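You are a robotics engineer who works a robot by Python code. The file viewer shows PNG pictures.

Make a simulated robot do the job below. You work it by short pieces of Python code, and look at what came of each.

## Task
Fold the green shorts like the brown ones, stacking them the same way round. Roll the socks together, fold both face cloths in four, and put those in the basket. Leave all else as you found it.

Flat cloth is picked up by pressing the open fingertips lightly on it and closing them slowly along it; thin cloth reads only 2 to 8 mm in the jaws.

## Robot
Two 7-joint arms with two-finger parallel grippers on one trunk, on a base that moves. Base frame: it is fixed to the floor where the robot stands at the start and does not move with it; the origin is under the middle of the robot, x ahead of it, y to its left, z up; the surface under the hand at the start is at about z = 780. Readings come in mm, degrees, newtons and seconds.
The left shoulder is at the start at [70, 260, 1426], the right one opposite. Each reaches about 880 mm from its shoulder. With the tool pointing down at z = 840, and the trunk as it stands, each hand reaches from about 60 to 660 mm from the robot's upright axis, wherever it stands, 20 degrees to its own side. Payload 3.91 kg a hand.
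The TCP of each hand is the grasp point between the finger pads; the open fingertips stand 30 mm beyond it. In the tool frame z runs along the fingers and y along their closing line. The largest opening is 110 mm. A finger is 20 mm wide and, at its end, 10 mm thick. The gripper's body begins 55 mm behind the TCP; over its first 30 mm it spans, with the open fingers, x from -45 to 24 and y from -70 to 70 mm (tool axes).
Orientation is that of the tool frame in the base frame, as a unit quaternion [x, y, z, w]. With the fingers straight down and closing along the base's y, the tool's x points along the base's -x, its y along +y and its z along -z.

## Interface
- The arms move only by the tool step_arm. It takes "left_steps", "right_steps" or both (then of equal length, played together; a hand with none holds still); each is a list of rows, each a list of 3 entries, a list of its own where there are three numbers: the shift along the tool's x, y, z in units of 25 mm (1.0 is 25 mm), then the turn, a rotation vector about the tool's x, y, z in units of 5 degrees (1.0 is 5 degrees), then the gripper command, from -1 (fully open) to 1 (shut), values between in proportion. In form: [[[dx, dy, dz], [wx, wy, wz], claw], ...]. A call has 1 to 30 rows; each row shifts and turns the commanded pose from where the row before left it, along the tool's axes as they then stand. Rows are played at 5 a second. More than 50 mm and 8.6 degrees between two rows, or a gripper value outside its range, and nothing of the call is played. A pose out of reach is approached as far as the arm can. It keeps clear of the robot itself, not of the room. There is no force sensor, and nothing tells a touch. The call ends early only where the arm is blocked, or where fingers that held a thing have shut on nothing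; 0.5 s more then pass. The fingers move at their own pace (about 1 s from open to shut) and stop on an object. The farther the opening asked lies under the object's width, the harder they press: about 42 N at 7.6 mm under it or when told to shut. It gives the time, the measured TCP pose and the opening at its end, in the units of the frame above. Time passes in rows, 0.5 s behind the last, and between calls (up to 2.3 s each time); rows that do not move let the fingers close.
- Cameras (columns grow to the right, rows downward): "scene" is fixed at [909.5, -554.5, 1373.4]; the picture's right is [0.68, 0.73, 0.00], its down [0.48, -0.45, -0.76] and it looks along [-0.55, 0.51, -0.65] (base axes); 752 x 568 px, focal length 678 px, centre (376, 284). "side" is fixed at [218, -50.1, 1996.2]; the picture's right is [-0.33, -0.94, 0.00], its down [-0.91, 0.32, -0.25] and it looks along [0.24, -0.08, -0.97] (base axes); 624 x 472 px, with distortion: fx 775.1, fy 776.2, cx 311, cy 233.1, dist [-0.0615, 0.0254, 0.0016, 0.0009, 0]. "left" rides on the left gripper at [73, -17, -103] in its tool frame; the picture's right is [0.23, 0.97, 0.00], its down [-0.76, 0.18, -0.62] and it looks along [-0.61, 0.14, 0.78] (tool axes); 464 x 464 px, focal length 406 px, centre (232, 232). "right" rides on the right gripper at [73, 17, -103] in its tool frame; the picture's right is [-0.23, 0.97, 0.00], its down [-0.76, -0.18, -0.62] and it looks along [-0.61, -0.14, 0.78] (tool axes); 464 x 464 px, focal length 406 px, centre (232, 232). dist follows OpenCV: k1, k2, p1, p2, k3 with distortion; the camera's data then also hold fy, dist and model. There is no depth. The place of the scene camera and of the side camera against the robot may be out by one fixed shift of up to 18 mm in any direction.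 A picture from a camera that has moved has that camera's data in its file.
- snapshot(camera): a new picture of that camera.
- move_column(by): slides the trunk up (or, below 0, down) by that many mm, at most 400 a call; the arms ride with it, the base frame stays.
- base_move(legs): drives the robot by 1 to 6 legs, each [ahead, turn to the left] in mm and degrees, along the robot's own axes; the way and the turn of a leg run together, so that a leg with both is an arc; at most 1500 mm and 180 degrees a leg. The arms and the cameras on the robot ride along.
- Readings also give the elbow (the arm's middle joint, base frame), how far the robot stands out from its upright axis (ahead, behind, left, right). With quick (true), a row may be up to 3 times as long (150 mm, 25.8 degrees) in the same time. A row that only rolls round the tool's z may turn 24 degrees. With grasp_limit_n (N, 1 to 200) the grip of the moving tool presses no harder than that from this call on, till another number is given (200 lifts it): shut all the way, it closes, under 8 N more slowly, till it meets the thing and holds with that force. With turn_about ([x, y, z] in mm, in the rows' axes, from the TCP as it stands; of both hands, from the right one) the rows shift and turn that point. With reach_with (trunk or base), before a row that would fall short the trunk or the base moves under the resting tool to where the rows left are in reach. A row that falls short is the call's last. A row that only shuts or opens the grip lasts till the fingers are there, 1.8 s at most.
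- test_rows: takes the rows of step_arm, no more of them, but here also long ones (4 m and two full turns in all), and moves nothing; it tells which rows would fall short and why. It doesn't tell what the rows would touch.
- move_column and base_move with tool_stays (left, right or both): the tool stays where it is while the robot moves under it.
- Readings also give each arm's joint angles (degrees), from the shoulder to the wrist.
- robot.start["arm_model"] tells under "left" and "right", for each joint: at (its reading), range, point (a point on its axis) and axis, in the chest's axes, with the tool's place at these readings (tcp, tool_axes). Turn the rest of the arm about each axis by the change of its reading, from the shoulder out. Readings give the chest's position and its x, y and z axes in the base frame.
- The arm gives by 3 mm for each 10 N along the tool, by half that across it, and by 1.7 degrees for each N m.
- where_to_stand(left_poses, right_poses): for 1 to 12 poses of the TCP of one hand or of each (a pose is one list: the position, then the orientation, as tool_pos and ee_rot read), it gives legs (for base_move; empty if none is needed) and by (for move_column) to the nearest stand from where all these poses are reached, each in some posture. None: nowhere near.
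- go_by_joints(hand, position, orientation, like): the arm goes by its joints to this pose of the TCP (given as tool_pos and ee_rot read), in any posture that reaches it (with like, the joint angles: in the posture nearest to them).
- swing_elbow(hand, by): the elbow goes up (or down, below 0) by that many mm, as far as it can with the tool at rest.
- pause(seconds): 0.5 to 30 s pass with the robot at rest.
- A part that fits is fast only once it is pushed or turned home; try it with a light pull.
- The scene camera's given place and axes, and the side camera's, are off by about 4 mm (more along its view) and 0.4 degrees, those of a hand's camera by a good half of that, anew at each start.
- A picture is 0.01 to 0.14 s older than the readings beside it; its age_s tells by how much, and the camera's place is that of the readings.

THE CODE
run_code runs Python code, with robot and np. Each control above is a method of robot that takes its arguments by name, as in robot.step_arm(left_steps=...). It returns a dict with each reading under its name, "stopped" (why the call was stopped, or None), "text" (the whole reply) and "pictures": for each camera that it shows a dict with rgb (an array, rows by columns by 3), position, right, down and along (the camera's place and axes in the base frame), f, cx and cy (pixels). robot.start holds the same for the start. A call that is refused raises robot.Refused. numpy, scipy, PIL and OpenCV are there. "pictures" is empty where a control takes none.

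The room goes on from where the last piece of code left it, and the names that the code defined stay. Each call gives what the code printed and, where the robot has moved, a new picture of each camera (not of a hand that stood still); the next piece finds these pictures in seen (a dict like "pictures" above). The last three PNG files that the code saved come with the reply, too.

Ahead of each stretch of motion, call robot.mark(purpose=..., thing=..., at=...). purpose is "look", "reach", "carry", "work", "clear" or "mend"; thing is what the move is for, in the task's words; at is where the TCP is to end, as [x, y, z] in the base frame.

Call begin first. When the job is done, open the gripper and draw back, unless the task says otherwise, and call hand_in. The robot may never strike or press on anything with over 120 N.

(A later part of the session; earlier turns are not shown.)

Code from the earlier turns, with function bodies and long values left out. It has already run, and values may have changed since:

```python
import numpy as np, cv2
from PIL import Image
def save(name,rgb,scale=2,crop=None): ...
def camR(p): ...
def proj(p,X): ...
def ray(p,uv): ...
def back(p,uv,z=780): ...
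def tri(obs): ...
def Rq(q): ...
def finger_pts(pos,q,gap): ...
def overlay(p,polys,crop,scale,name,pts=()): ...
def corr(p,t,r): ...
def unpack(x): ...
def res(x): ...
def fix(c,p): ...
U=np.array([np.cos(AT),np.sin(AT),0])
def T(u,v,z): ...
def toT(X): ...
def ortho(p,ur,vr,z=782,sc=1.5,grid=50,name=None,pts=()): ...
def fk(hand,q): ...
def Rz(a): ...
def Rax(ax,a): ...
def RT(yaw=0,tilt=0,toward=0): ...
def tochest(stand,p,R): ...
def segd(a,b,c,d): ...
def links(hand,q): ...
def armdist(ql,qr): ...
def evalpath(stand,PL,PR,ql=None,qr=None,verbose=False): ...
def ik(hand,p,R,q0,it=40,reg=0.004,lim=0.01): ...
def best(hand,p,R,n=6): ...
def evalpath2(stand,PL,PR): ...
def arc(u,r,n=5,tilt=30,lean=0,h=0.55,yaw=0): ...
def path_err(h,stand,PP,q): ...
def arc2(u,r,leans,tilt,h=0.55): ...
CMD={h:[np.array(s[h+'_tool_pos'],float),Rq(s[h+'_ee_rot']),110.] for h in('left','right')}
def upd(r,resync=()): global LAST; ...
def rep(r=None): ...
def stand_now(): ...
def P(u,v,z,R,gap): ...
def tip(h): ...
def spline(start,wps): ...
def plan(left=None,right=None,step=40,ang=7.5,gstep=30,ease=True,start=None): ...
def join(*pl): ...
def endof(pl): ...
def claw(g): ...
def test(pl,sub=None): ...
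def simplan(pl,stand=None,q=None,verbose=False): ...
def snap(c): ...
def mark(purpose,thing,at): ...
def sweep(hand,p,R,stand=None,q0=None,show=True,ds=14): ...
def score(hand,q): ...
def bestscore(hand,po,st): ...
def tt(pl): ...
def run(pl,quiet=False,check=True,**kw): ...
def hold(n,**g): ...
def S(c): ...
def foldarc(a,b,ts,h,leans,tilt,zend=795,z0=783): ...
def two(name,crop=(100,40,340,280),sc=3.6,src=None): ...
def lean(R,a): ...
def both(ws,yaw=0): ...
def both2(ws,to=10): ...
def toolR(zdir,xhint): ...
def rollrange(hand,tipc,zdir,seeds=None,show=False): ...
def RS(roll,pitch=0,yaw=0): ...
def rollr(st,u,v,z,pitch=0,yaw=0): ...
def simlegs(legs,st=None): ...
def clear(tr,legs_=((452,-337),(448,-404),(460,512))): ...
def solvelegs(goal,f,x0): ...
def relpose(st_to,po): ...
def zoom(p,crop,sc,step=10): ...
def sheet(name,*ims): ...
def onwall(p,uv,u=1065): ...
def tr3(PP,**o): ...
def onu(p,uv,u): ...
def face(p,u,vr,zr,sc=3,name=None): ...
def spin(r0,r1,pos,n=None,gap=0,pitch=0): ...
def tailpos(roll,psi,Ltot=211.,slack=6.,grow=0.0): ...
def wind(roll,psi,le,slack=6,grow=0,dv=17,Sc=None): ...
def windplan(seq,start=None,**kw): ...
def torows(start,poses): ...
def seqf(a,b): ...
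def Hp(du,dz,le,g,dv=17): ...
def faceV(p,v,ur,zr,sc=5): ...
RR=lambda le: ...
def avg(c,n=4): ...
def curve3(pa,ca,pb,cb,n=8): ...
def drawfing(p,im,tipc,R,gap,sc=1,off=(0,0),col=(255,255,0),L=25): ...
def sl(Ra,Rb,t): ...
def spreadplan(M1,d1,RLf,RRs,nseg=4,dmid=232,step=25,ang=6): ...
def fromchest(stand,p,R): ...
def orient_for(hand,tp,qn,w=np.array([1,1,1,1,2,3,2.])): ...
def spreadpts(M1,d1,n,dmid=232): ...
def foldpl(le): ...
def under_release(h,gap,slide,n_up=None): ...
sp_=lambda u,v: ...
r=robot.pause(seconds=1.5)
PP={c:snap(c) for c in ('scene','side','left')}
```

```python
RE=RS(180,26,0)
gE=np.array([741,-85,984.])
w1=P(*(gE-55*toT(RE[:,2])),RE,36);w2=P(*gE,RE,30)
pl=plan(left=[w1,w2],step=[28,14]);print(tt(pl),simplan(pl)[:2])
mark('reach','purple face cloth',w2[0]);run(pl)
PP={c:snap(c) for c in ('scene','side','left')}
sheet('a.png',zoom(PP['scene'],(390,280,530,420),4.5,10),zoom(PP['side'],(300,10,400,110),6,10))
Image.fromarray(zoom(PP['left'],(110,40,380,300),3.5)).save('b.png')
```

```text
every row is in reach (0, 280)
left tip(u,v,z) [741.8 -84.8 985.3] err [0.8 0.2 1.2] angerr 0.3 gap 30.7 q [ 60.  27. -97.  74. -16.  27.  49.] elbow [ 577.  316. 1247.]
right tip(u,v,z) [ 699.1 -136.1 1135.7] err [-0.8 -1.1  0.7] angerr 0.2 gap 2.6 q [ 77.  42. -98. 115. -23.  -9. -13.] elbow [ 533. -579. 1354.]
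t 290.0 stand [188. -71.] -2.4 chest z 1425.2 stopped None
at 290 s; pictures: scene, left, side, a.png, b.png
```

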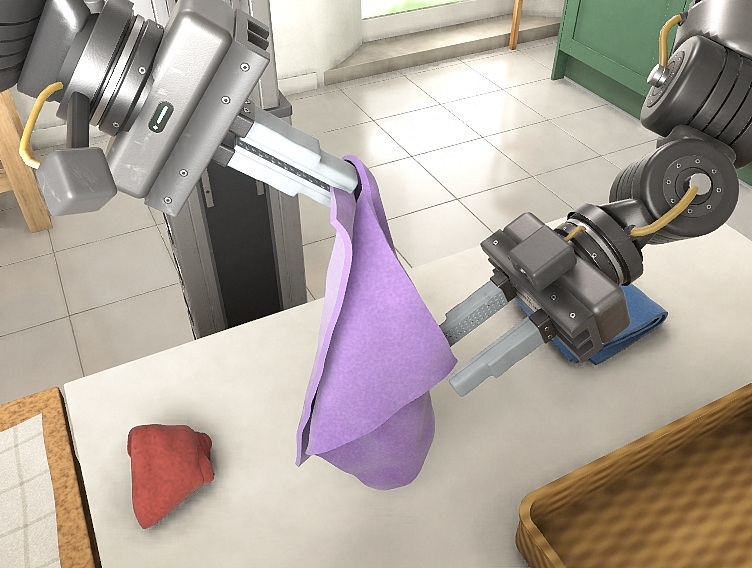

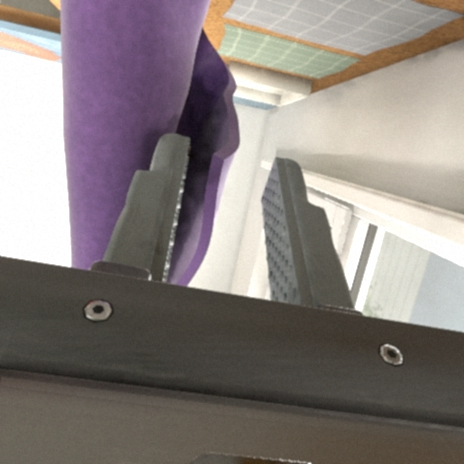

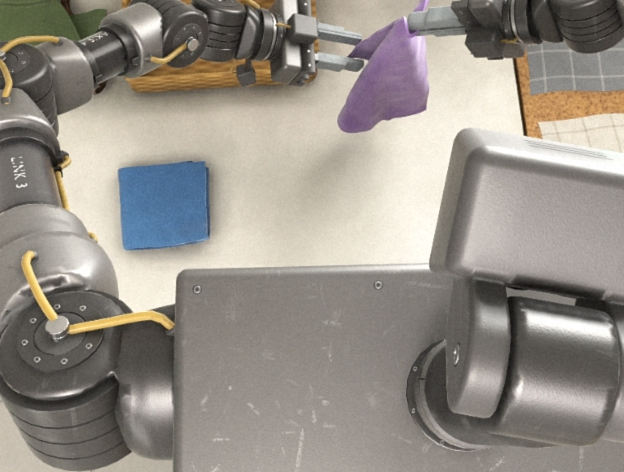

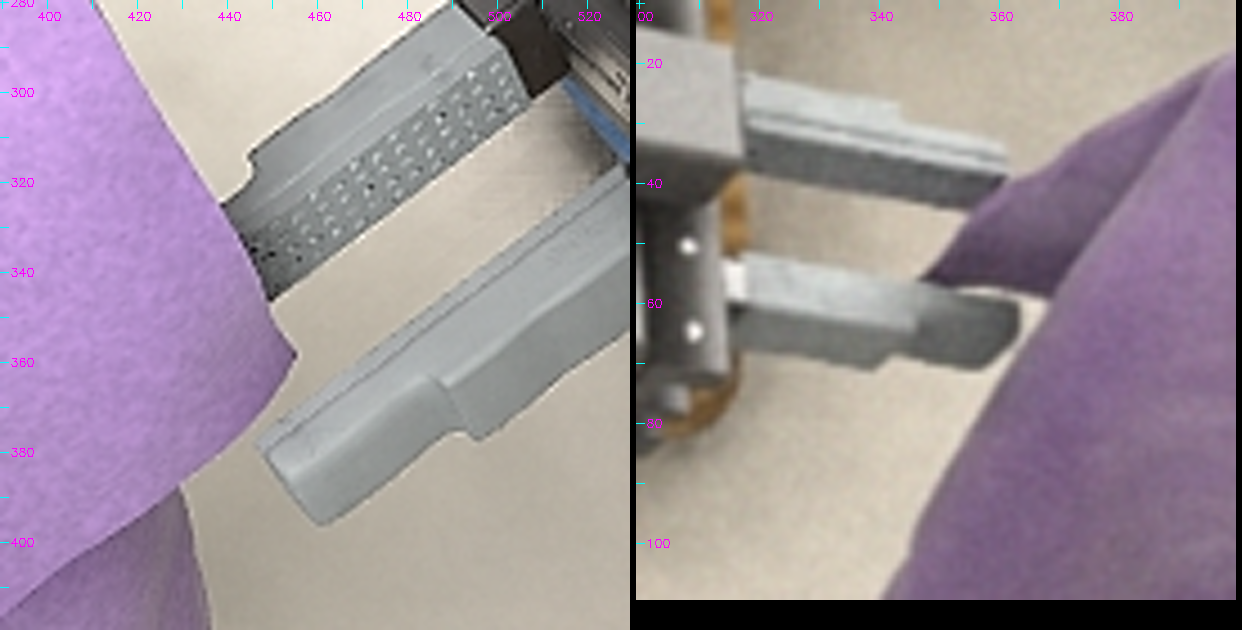

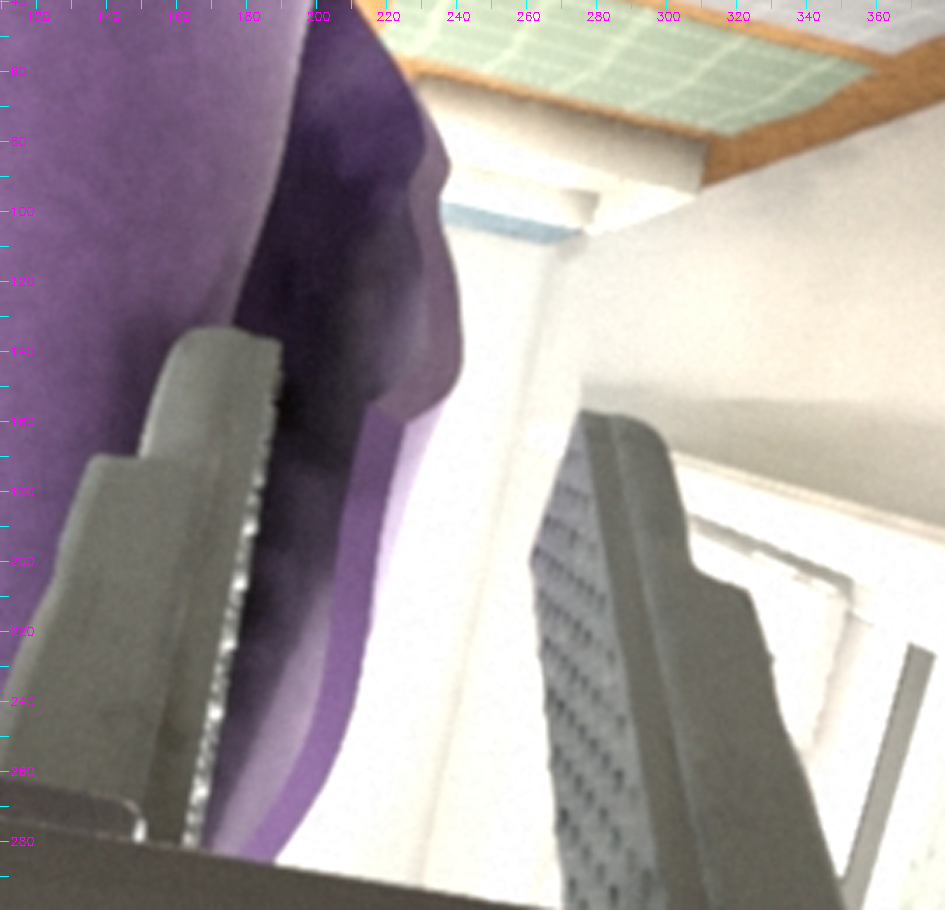

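```python
w3=P(*(gE+3*toT(RE[:,2])+[0,0,-2]),RE,0)
pl=join(plan(left=[w3],gstep=16,ease=False),{'left':[w3]})
run(pl)
PP={c:snap(c) for c in ('scene','side','left')}
sheet('a.png',zoom(PP['scene'],(300,140,530,420),3,20),zoom(PP['left'],(130,80,330,280),3))
print(np.linalg.norm(tip('left')-tip('right')))
print('P1',toT(back(PP['scene'],np.array([334.,222]),1135)).round())
```

```text
left tip(u,v,z) [742.1 -87.5 981.1] err [1.  0.2 0.5] angerr 0.3 gap 14.6 q [ 60.  27. -97.  73. -16.  26.  49.] elbow [ 577.  314. 1244.]
right tip(u,v,z) [ 699.  -136.1 1135.7] err [-0.9 -1.1  0.7] angerr 0.2 gap 2.6 q [ 77.  42. -98. 115. -23.  -9. -13.] elbow [ 533. -579. 1354.]
t 292.1 stand [188. -71.] -2.4 chest z 1425.2 stopped None
166.52863567225495
P1 [ 729. -158. 1135.]
at 293 s; pictures: scene, left, side, a.png
```

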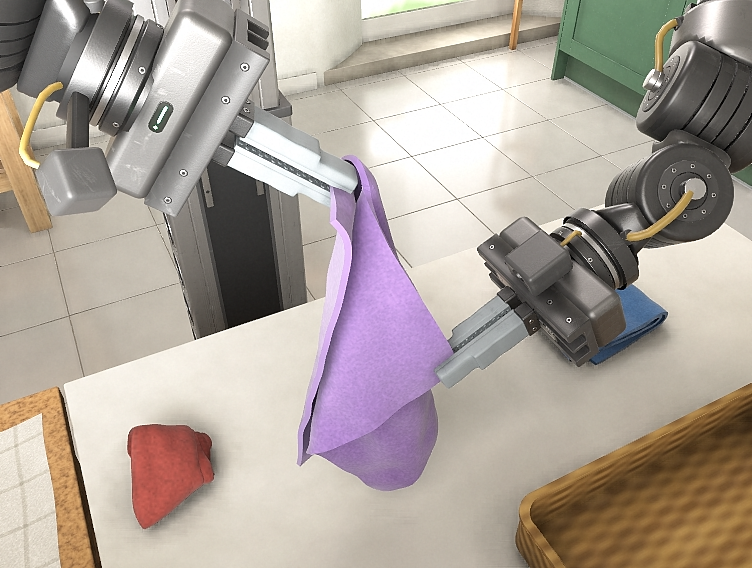

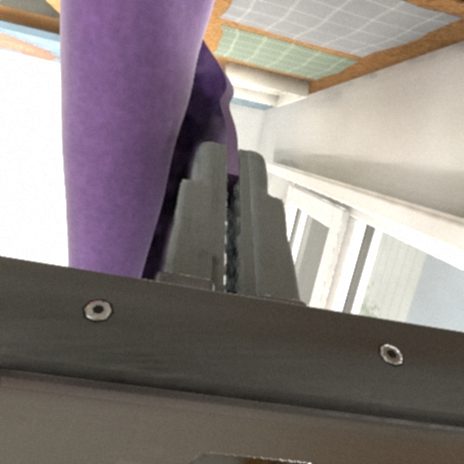

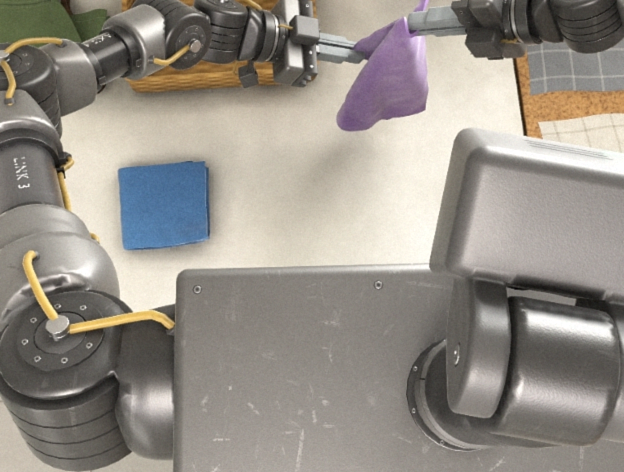

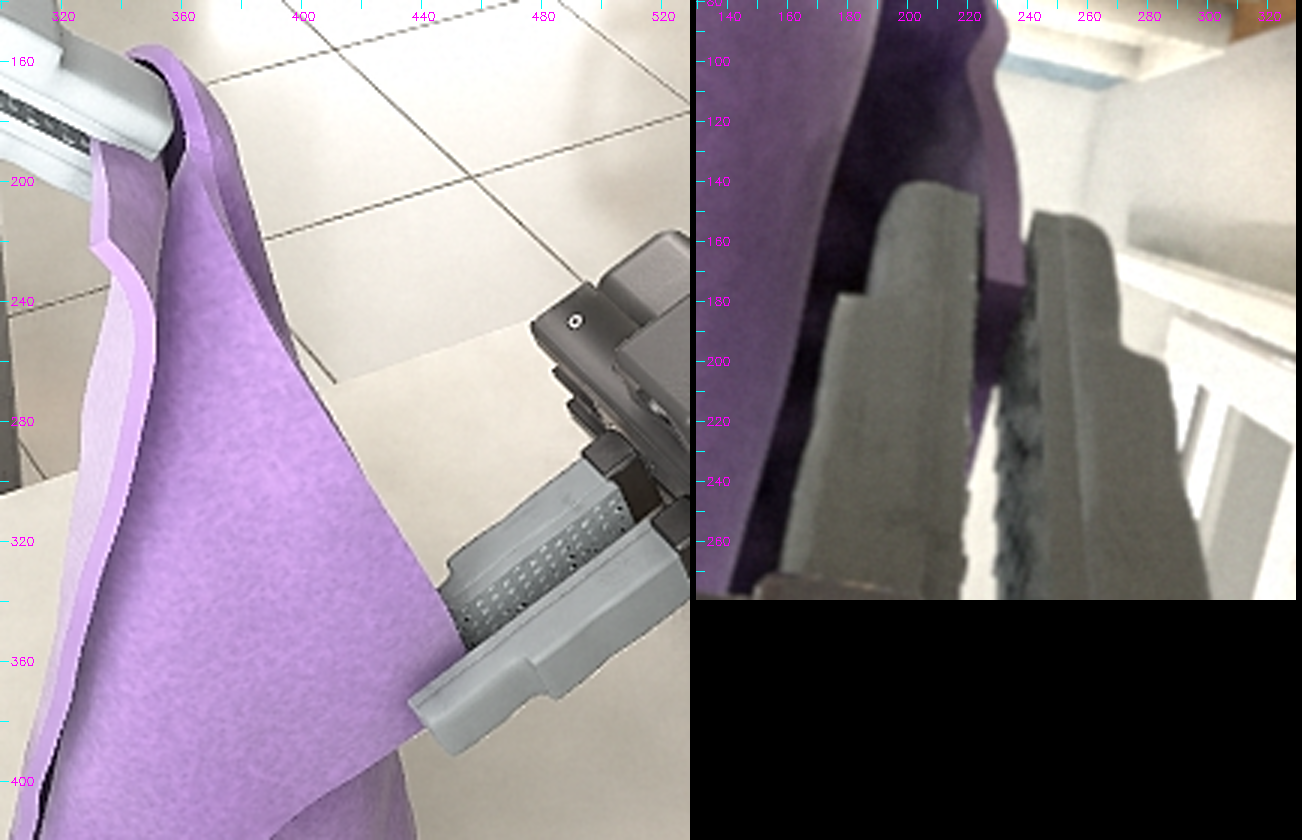

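```python
RRf=Rax(U,16)@lean(RT(90),12);RLf=Rax(U,-6)@lean(RT(-90),12)
a=tip('right');b=tip('left');M0=(a+b)/2;e0=(b-a)/np.linalg.norm(b-a);e1=np.array([0,1.,0]);M1=np.array([715,-62,1075.])
om=np.arccos(e0@e1);RL0=CMD['left'][1];RR0=CMD['right'][1];wl=[];wr=[]
for t,tr_,d in ((.15,.3,160),(.35,.55,166),(.6,.78,182),(.82,.92,200),(1,1,216)):
    e=(np.sin((1-t)*om)*e0+np.sin(t*om)*e1)/np.sin(om);M=M0+(M1-M0)*t
    wl.append(P(*(M+e*d/2),sl(RL0,RLf,t),0));wr.append(P(*(M-e*d/2),sl(RR0,RRf,tr_),0))
pl=plan(left=wl,right=wr,step=18,ang=6);sp=simplan(pl);print(len(pl['left']),tt(pl),sp[:2],sp[2]['left'].round(),sp[2]['right'].round())
mark('work','purple face cloth',wl[-1][0]);run(pl)
```

```text
15 every row is in reach (0, 253) [  95.   24. -111.  110.  -64.  -14.   87.] [  89.   23. -104.  105.  -58.  -13.   78.]
left tip(u,v,z) [ 715.3   46.8 1075.7] err [0.4 0.8 0.7] angerr 0.3 gap 2.9 q [  94.   24. -110.  110.  -65.  -14.   87.] elbow [ 632.  297. 1440.]
right tip(u,v,z) [ 713.9 -170.8 1075.3] err [-1.3 -0.9  0.2] angerr 0.4 gap 2.4 q [  87.   24. -101.  106.  -60.  -15.   78.] elbow [ 602. -476. 1402.]
t 296.3 stand [188. -71.] -2.4 chest z 1426.1 stopped None
at 296 s; pictures: scene, right, left, side
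```

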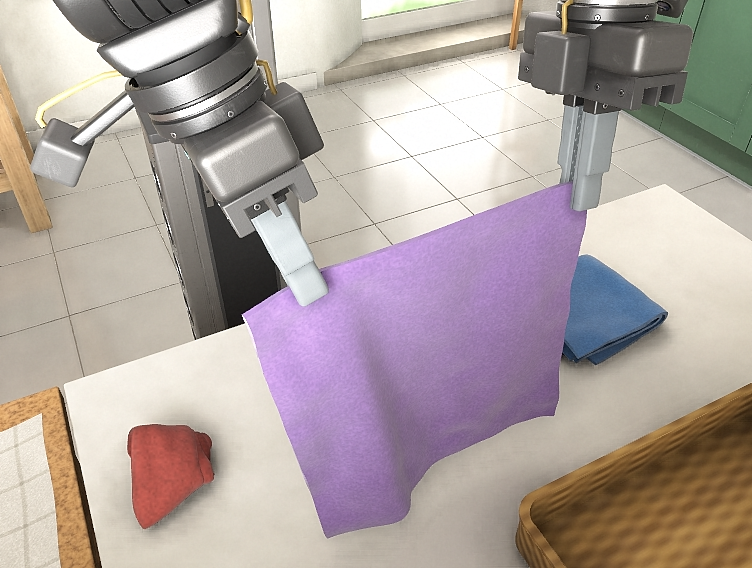

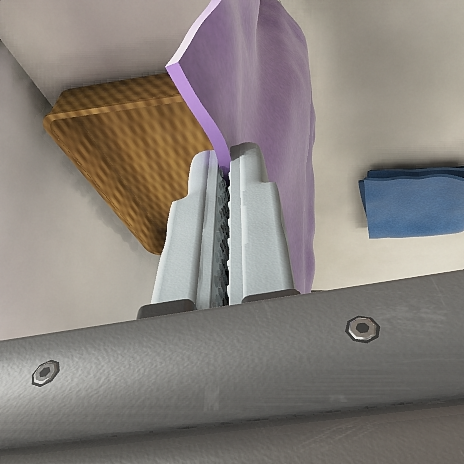

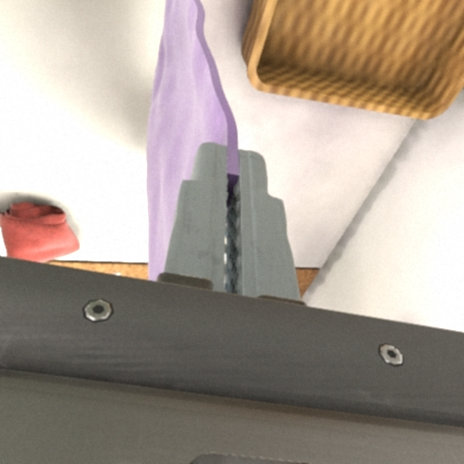

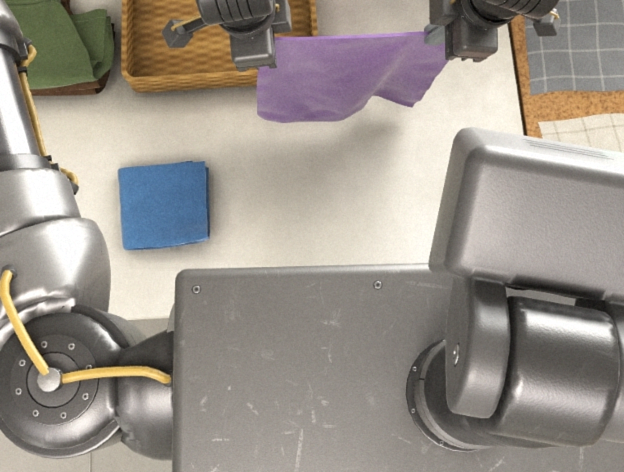

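```python
PP={c:snap(c) for c in ('scene','side','left','right')}
Image.fromarray(face(PP['scene'],715,(-250,110),(780,1130),3)).save('a.png')
```

```text
at 299 s; pictures: a.png
```

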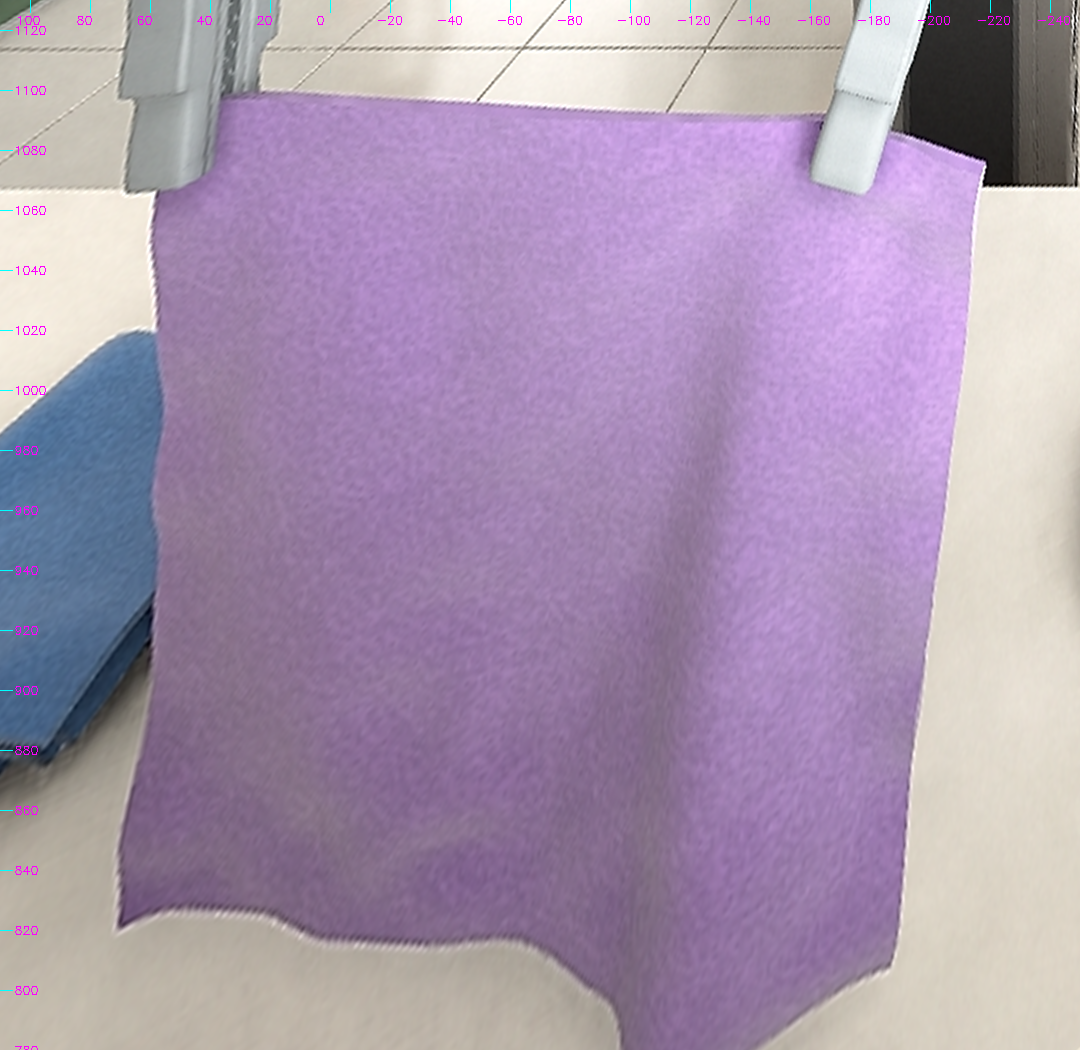

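```python
vr,vl=-170,47
def RLx(a): return Rax(U,-3)@lean(RT(-90),a)
def RRx(a): return Rax(U,5)@lean(RT(90),a)
path=[(738,1050),(660,1012),(555,960),(462,905)];les=(12,12,8,0)
pl=plan(left=[P(u_,vl,z_,RLx(a),0) for (u_,z_),a in zip(path,les)],right=[P(u_,vr,z_,RRx(a),0) for (u_,z_),a in zip(path,les)],step=[8,17,19,17],ang=4)
sp=simplan(pl);print(len(pl['left']),tt(pl),sp[:2],sp[2]['left'].round(),sp[2]['right'].round())
fp=[(517,900,-3),(577,880,-12),(617,836,-21),(632,793,-25)]
pf=plan(left=[P(u_,vl,z_,RLx(a),0) for u_,z_,a in fp],right=[P(u_,vr,z_,RRx(a),0) for u_,z_,a in fp],step=[20,20,16,10],start=endof(pl))
sp=simplan(join(pl,pf));print(tt(join(pl,pf)),sp[:2],sp[2]['left'].round(),sp[2]['right'].round())
```

```text
24 every row is in reach (0, 229) [  67.   15. -122.  124.  -66.  -40.  108.] [  68.   10. -120.  119.  -65.  -37.  103.]
every row is in reach (0, 199) [  59.   -2. -121.   32.  -64.   25.   42.] [  59.  -14. -145.   23.  -51.   46.   53.]
at 300 s; pictures: scene, side
```

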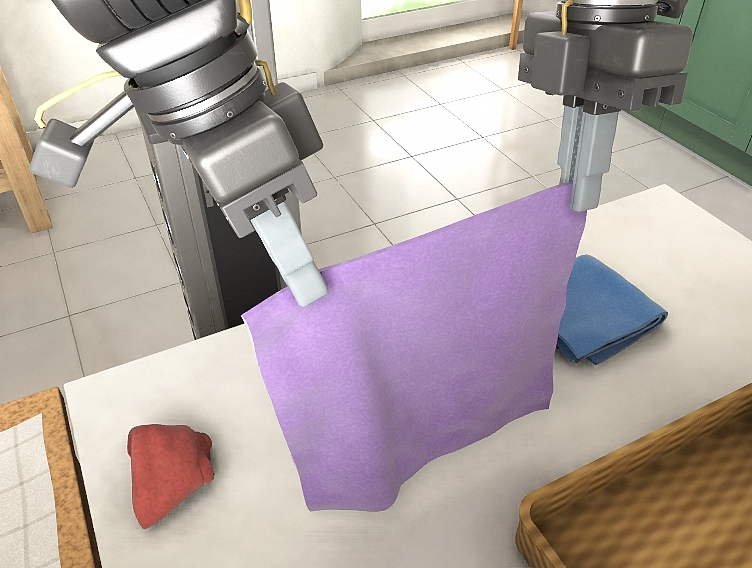

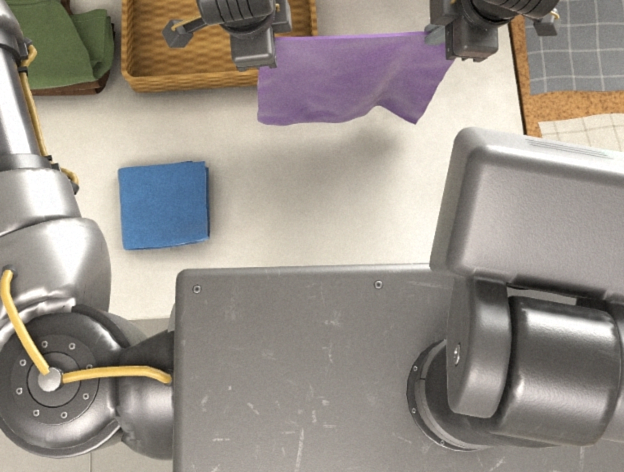

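```python
mark('work','purple face cloth',pl['left'][-1][0]);run(pl)
PP={c:snap(c) for c in ('scene','side','left','right')}
sheet('a.png',ortho(PP['scene'],(420,740),(-270,110),z=783,sc=2.2,grid=20),ortho(PP['side'],(420,740),(-270,110),z=783,sc=2.2,grid=20))
```

```text
left tip(u,v,z) [463.   46.3 905. ] err [ 0.9 -0.6  0. ] angerr 0.4 gap 2.9 q [  68.   15. -122.  124.  -66.  -40.  108.] elbow [ 611.  240. 1268.]
right tip(u,v,z) [ 461.5 -170.8  904.7] err [-0.5 -0.9 -0.3] angerr 0.4 gap 2.4 q [  65.   11. -117.  119.  -68.  -38.  103.] elbow [ 584. -396. 1256.]
t 305.0 stand [188. -71.] -2.4 chest z 1425.7 stopped None
at 305 s; pictures: scene, right, left, side, a.png
```

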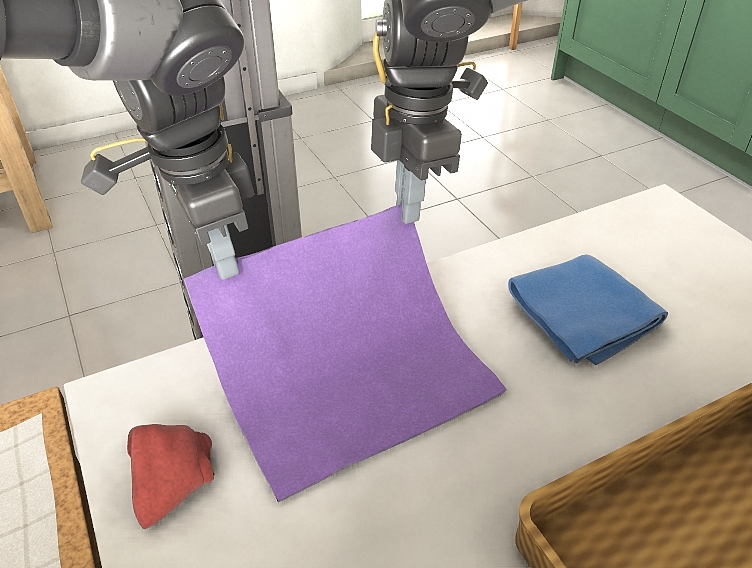

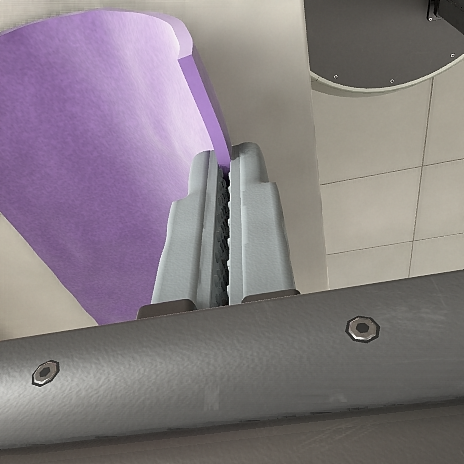

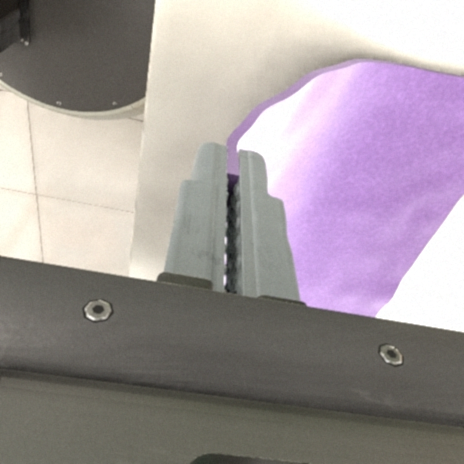

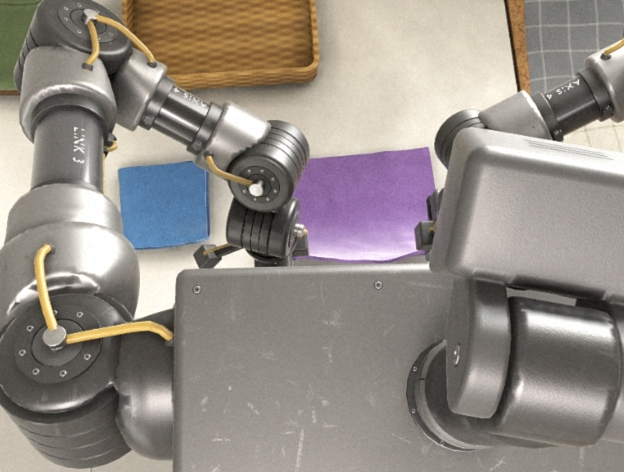

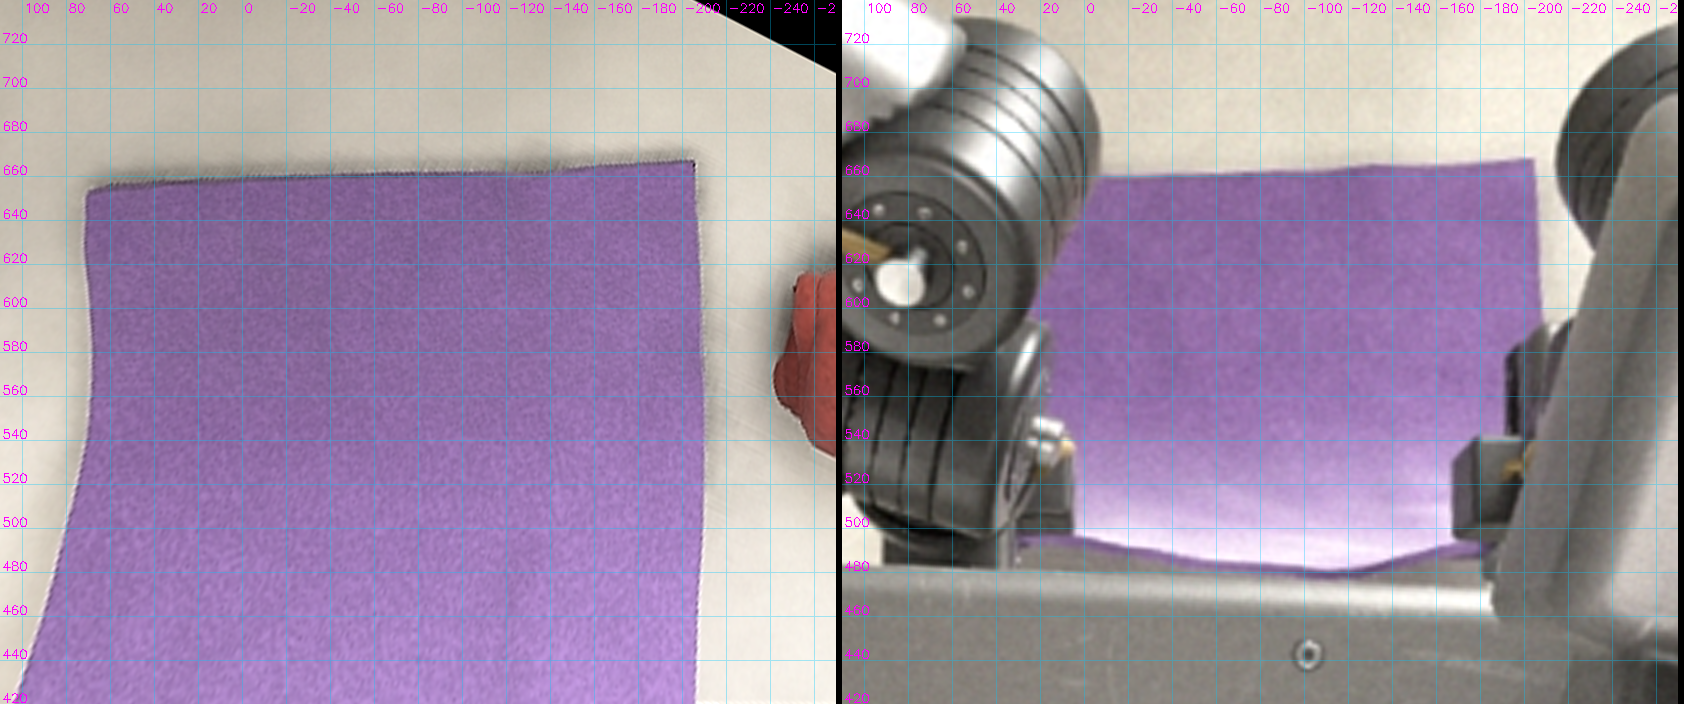

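```python
fp=[(0.32,900,-.12),(0.68,880,-.5),(0.915,836,-.85),(1,793,-1)]
for le in (24,21,18,15):
    wl=[P(463+t*(634-463),47+t*13,z_,Rz(2.5*t)@RLx(a*24),0) for t,z_,a in fp]
    wr=[P(462+t*(647-462),-170+t*13,z_,Rz(2.5*t)@RRx(a*le),0) for t,z_,a in fp]
    pf=plan(left=wl,right=wr,step=[20,20,16,10]);t_=tt(pf);print(le,t_,simplan(pf)[:2])
    if 'fall short' not in t_: break
mark('work','purple face cloth',wl[-1][0]);run(pf)
PP={c:snap(c) for c in ('scene','side','left','right')}
sheet('a.png',ortho(PP['scene'],(480,720),(-250,110),z=786,sc=2.3,grid=20),ortho(PP['side'],(480,720),(-250,110),z=786,sc=2.3,grid=20))
```

```text
24 right hand would fall short: row 16, 17 (row 16: joint 3 at its end (1 is at the shoulder); short by 4.0 mm and 0.0 degrees; another posture of the arm reaches the last pose; with reach_with the robot looks for a place from which the rows are in reach) (7, 209)
21 every row is in reach (0, 209)
left tip(u,v,z) [634.4  59.3 793.4] err [ 0.3 -0.6  0.4] angerr 0.4 gap 2.9 q [  62.    3. -125.   43.  -57.   25.   52.] elbow [ 596.  165. 1232.]
right tip(u,v,z) [ 647.2 -156.8  793.7] err [0.  0.  0.8] angerr 0.6 gap 2.4 q [  58.  -15. -141.   20.  -54.   41.   48.] elbow [ 546. -230. 1215.]
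t 309.1 stand [188. -71.] -2.4 chest z 1425.7 stopped None
at 309 s; pictures: scene, right, left, side, a.png
```

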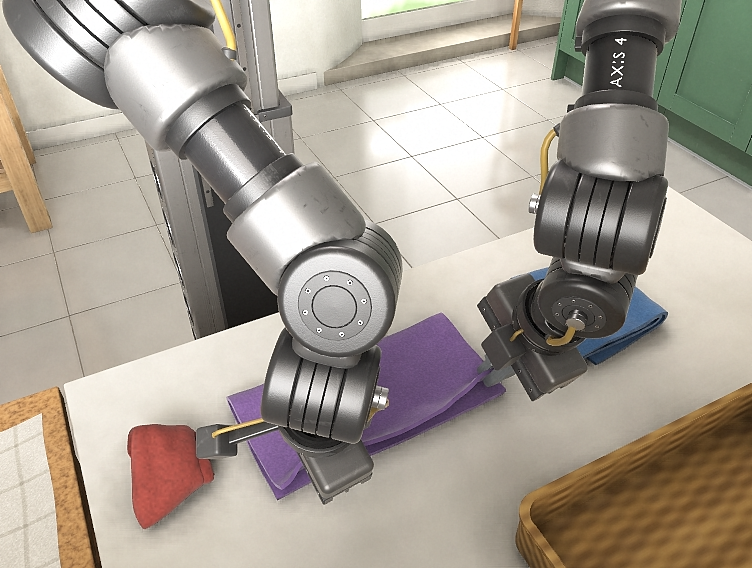

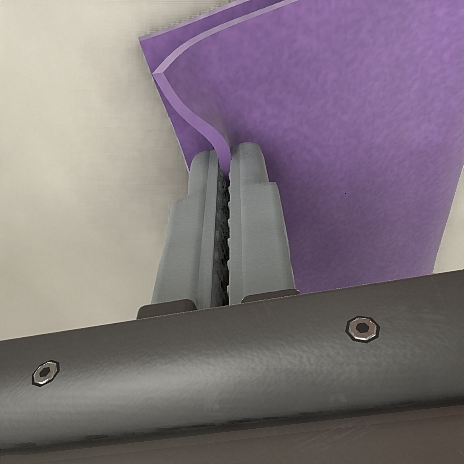

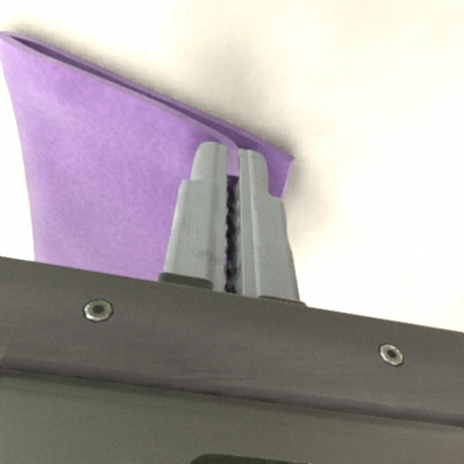

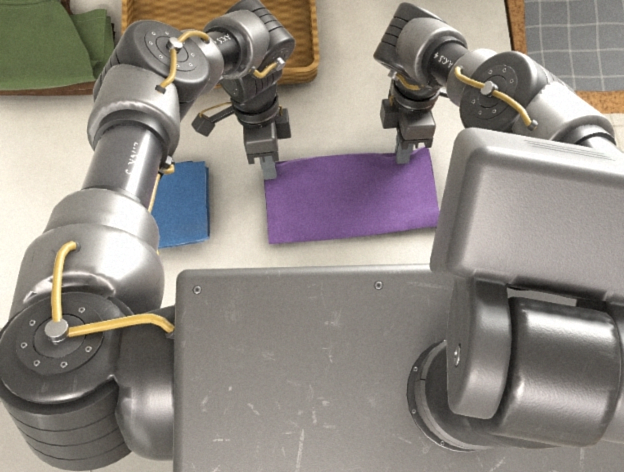

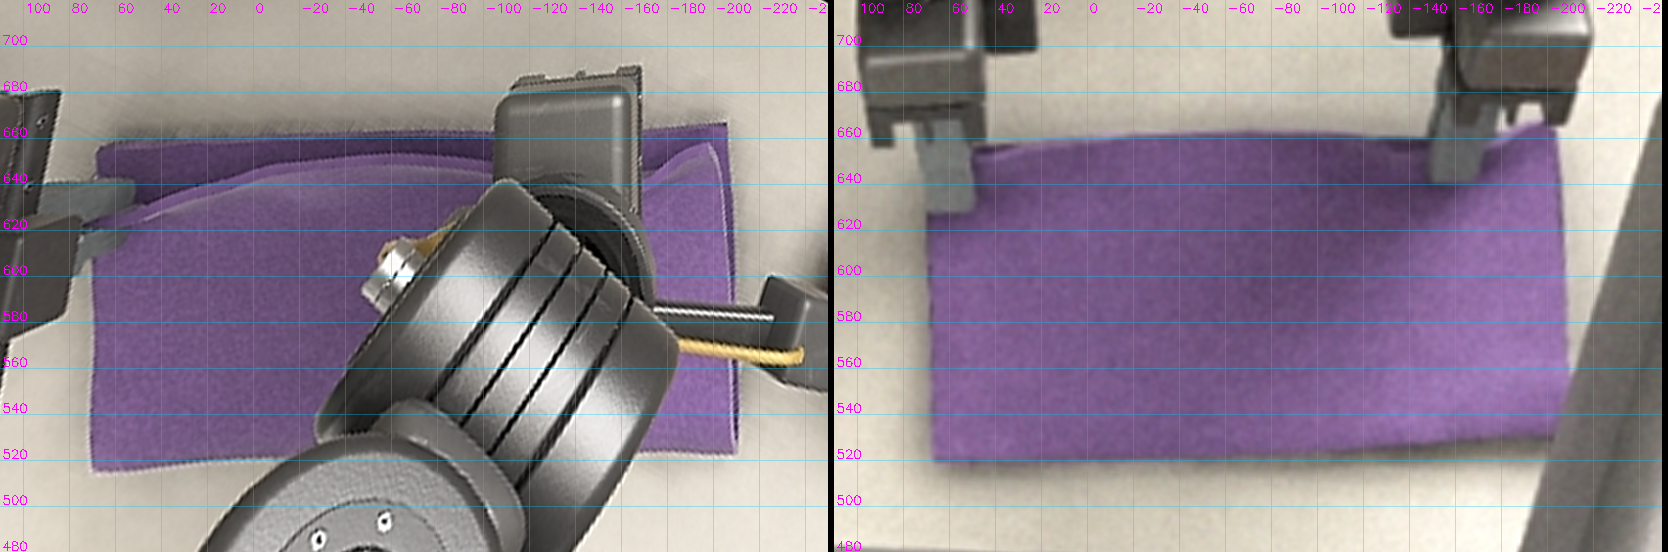

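```python
l1,l2,tl=under_release('left',18,(25,8,0));r1,r2,trr=under_release('right',18,(24,-2,0))
r1=P(*(toT(r1[0]+30*r1[1][:,2])),r1[1],18)
r2=P(*trr,Rz(2.5)@RRx(-13),20)
l3=P(tl[0]-2,tl[1],tl[2]+45,lean(RT(-80),-14),30);r3=P(trr[0],trr[1]-15,trr[2]+45,RRx(-5),35)
l4=P(610,-20,872,RT(-20,4,90),50);r4=P(640,-270,905,RT(90,6,-90),70)
l5=P(592,-70,835,RT(2.5),52);r5=P(610,-330,920,RT(90,8,-90),100)
st0={h:(CMD[h][0],CMD[h][1],3) for h in CMD}
pl=plan(left=[l1,l2,l3,l4,l5],right=[r1,r2,r3,r4,r5],step=[4,10,25,40,30],gstep=[8,8,30,30,30],ang=8.3,start=st0,ease=False)
print(len(pl['left']),tt(pl),simplan(pl)[:2])
mark('clear','purple face cloth',l5[0]);run(pl)
PP={c:snap(c) for c in ('scene','side','left','right')}
sheet('a.png',ortho(PP['scene'],(480,720),(-250,110),z=787,sc=2.3,grid=20),ortho(PP['side'],(480,720),(-250,110),z=787,sc=2.3,grid=20))
```

```text
18 every row is in reach (0, 208)
left tip(u,v,z) [593.3 -70.8 835.5] err [ 1.3 -0.7  0.5] angerr 0.3 gap 52.6 q [ 56.   2. -99.  75. -70. -30. 165.] elbow [ 579.  155. 1207.]
right tip(u,v,z) [ 609.  -330.4  919.5] err [-1.1 -0.4 -0.5] angerr 0.2 gap 99.6 q [  72.   39. -110.  105.  -55.  -17.   58.] elbow [ 534. -565. 1322.]
t 313.7 stand [188. -71.] -2.4 chest z 1425.7 stopped None
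at 314 s; pictures: scene, right, left, side, a.png
```

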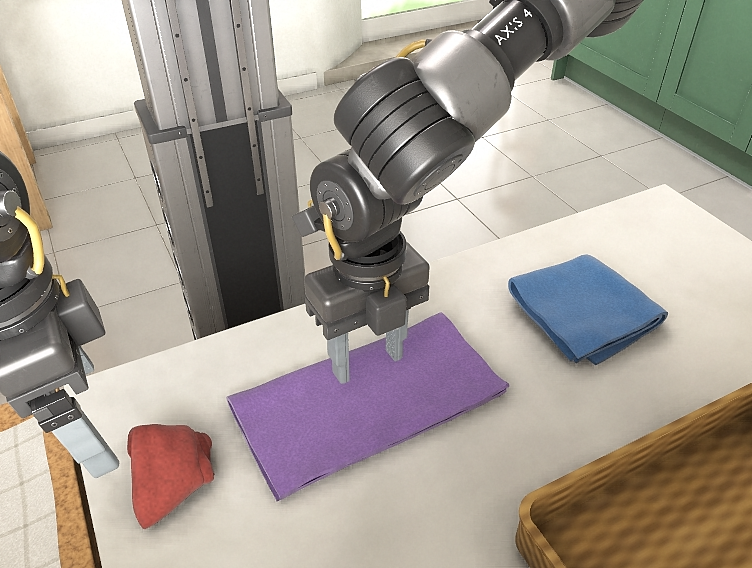

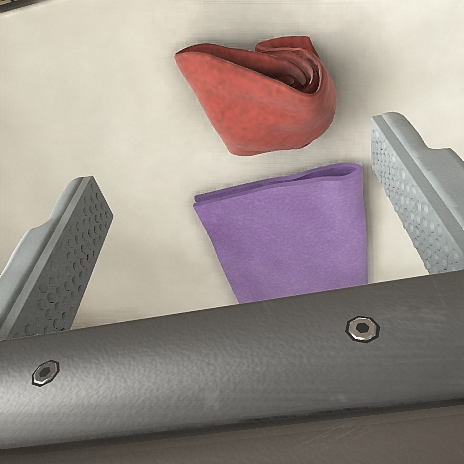

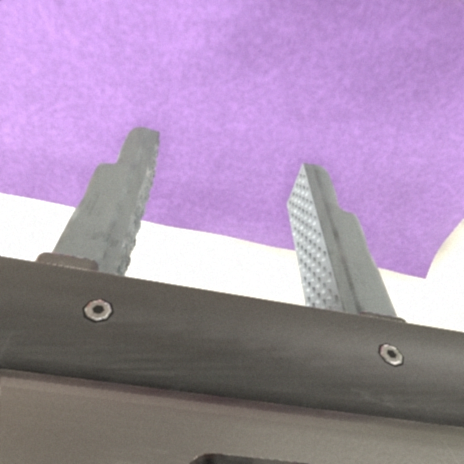

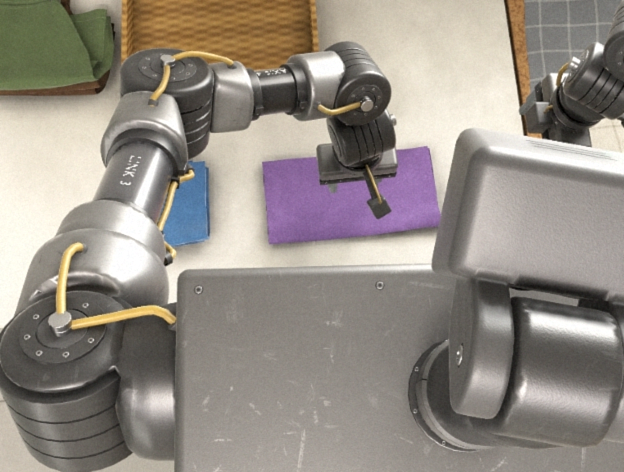

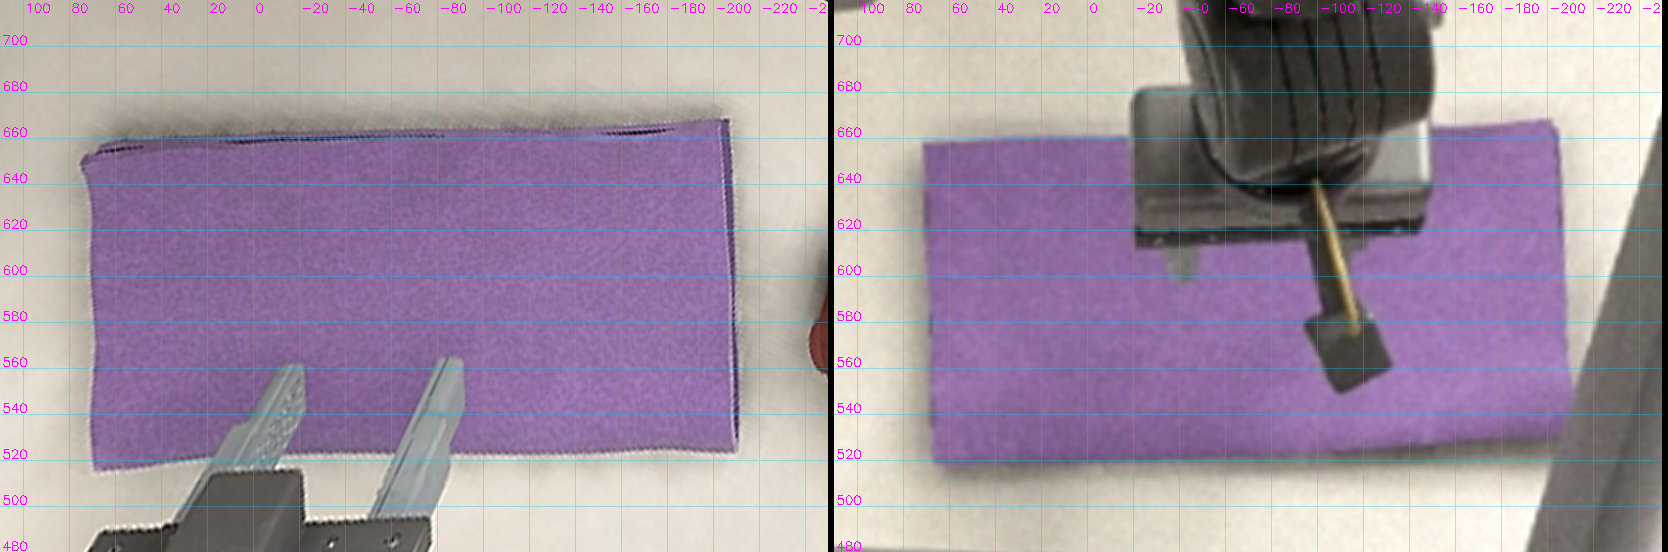

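```python
Rm=RT(2.3);cu,cv=590.5,-71.5
w1=P(cu,cv,797,Rm,54);w2=P(cu,cv,784,Rm,54);w3=P(cu,cv,784,Rm,14);w4=P(cu,cv,785,Rm,0)
pa=plan(left=[w1,w2],step=[18,5],ease=False)
pb=join(plan(left=[w3,w4],gstep=8,ease=False,start=endof(pa)),{'left':[w4]})
def RLl(a): return RT(2.3,a,92.3)
wl=[P(cu+1,-85,860,RLl(3),0),P(cu+2,-135,915,RLl(8),0)]
pc=plan(left=wl,step=[18,16],start=endof(pb))
wl2=[P(cu+1,-112,896,RLl(13),0),P(cu-1,-62,864,RLl(26),0),P(cu-3,-12,824,RLl(40),0),P(cu-4,20,794,RLl(48),0)]
pd=plan(left=wl2,step=[12,16,16,11],start=endof(pc))
print(tt(join(pa,pb,pc,pd)),simplan(join(pa,pb,pc,pd))[:2])
mark('reach','purple face cloth',w2[0]);run(pa,quiet=True)
mark('work','purple face cloth',w4[0]);run(pb)
PP={c:snap(c) for c in ('scene',)}
sheet('a.png',zoom(PP['scene'],(220,300,520,520),3.5,20))
```

```text
every row is in reach (15, 224)
left tip(u,v,z) [592.1 -72.5 786.4] err [ 1.5 -0.9  1.4] angerr 0.5 gap 11.3 q [  52.   -0. -103.   65.  -61.  -29.  157.] elbow [ 563.  141. 1187.]
right tip(u,v,z) [ 609.  -330.   919.7] err [-1.1  0.  -0.3] angerr 0.2 gap 99.6 q [  72.   39. -110.  105.  -55.  -17.   58.] elbow [ 534. -566. 1321.]
t 319.4 stand [188. -71.] -2.4 chest z 1424.8 stopped None
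at 319 s; pictures: scene, left, side, a.png
```

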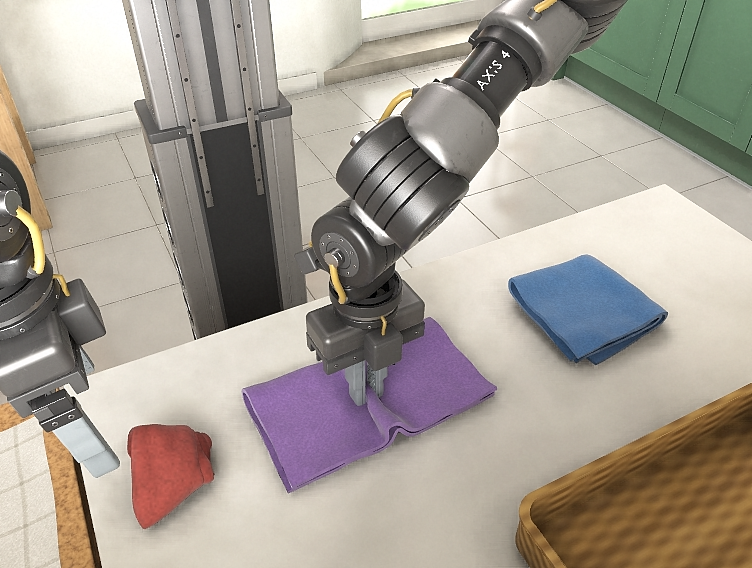

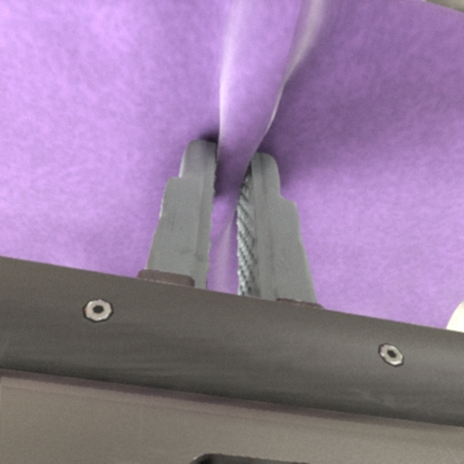

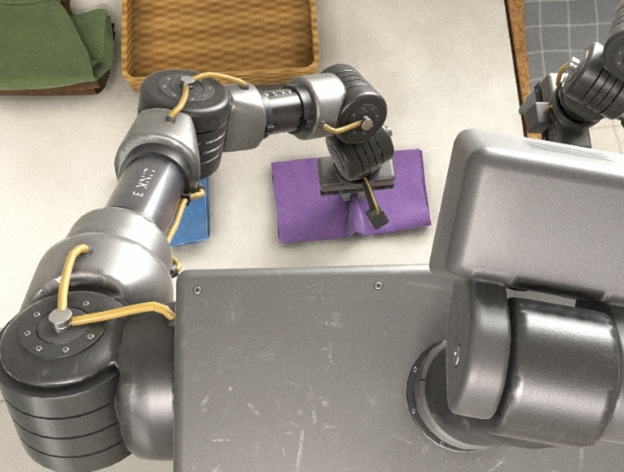

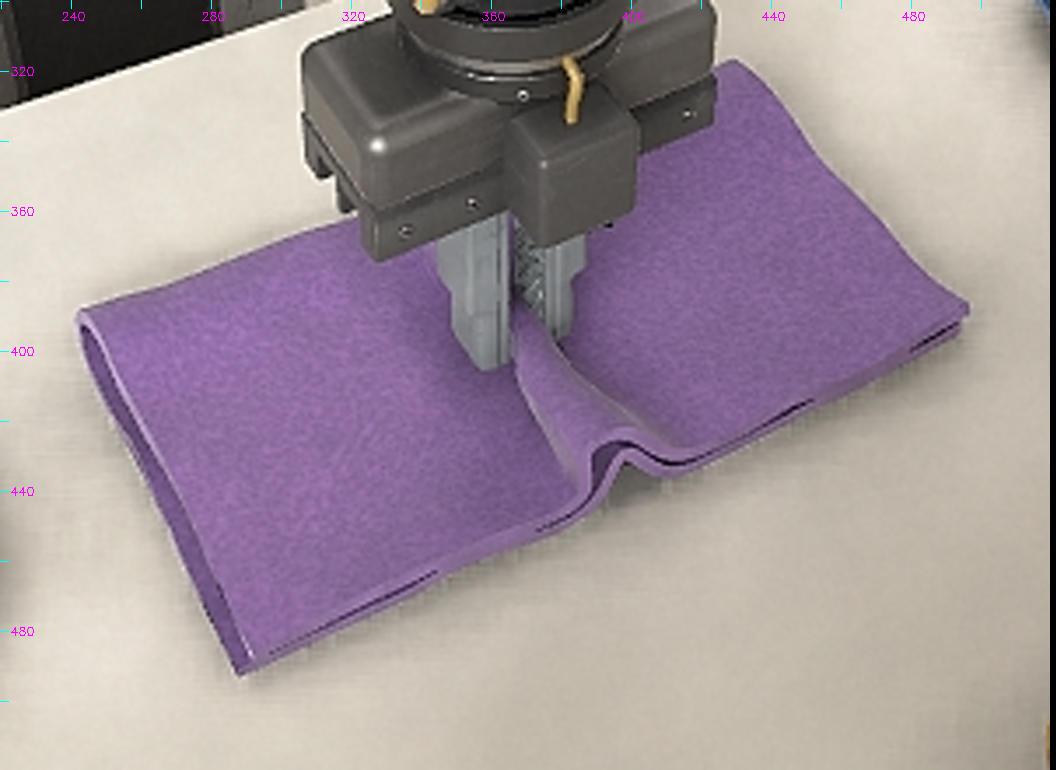

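```python
wl=[P(cu+1,-85,862,RLl(3),0),P(cu+2,-135,922,RLl(8),0)]
pc=plan(left=wl,step=[15,16])
run(pc)
PP={c:snap(c) for c in ('scene','side','left','right')}
sheet('a.png',zoom(PP['scene'],(210,260,430,500),3,20),face(PP['scene'],660,(-220,-60),(770,960),3.7))
```

```text
left tip(u,v,z) [ 594.1 -135.1  923. ] err [1.6 0.  1. ] angerr 0.3 gap 11.3 q [ 57.   0. -86.  85. -81. -32. 172.] elbow [ 587.  142. 1220.]
right tip(u,v,z) [ 609.  -330.7  919.4] err [-1.1 -0.7 -0.6] angerr 0.1 gap 99.6 q [  73.   39. -112.  105.  -54.  -16.   58.] elbow [ 536. -565. 1324.]
t 322.1 stand [188. -71.] -2.4 chest z 1424.6 stopped None
at 323 s; pictures: scene, left, side, a.png
```

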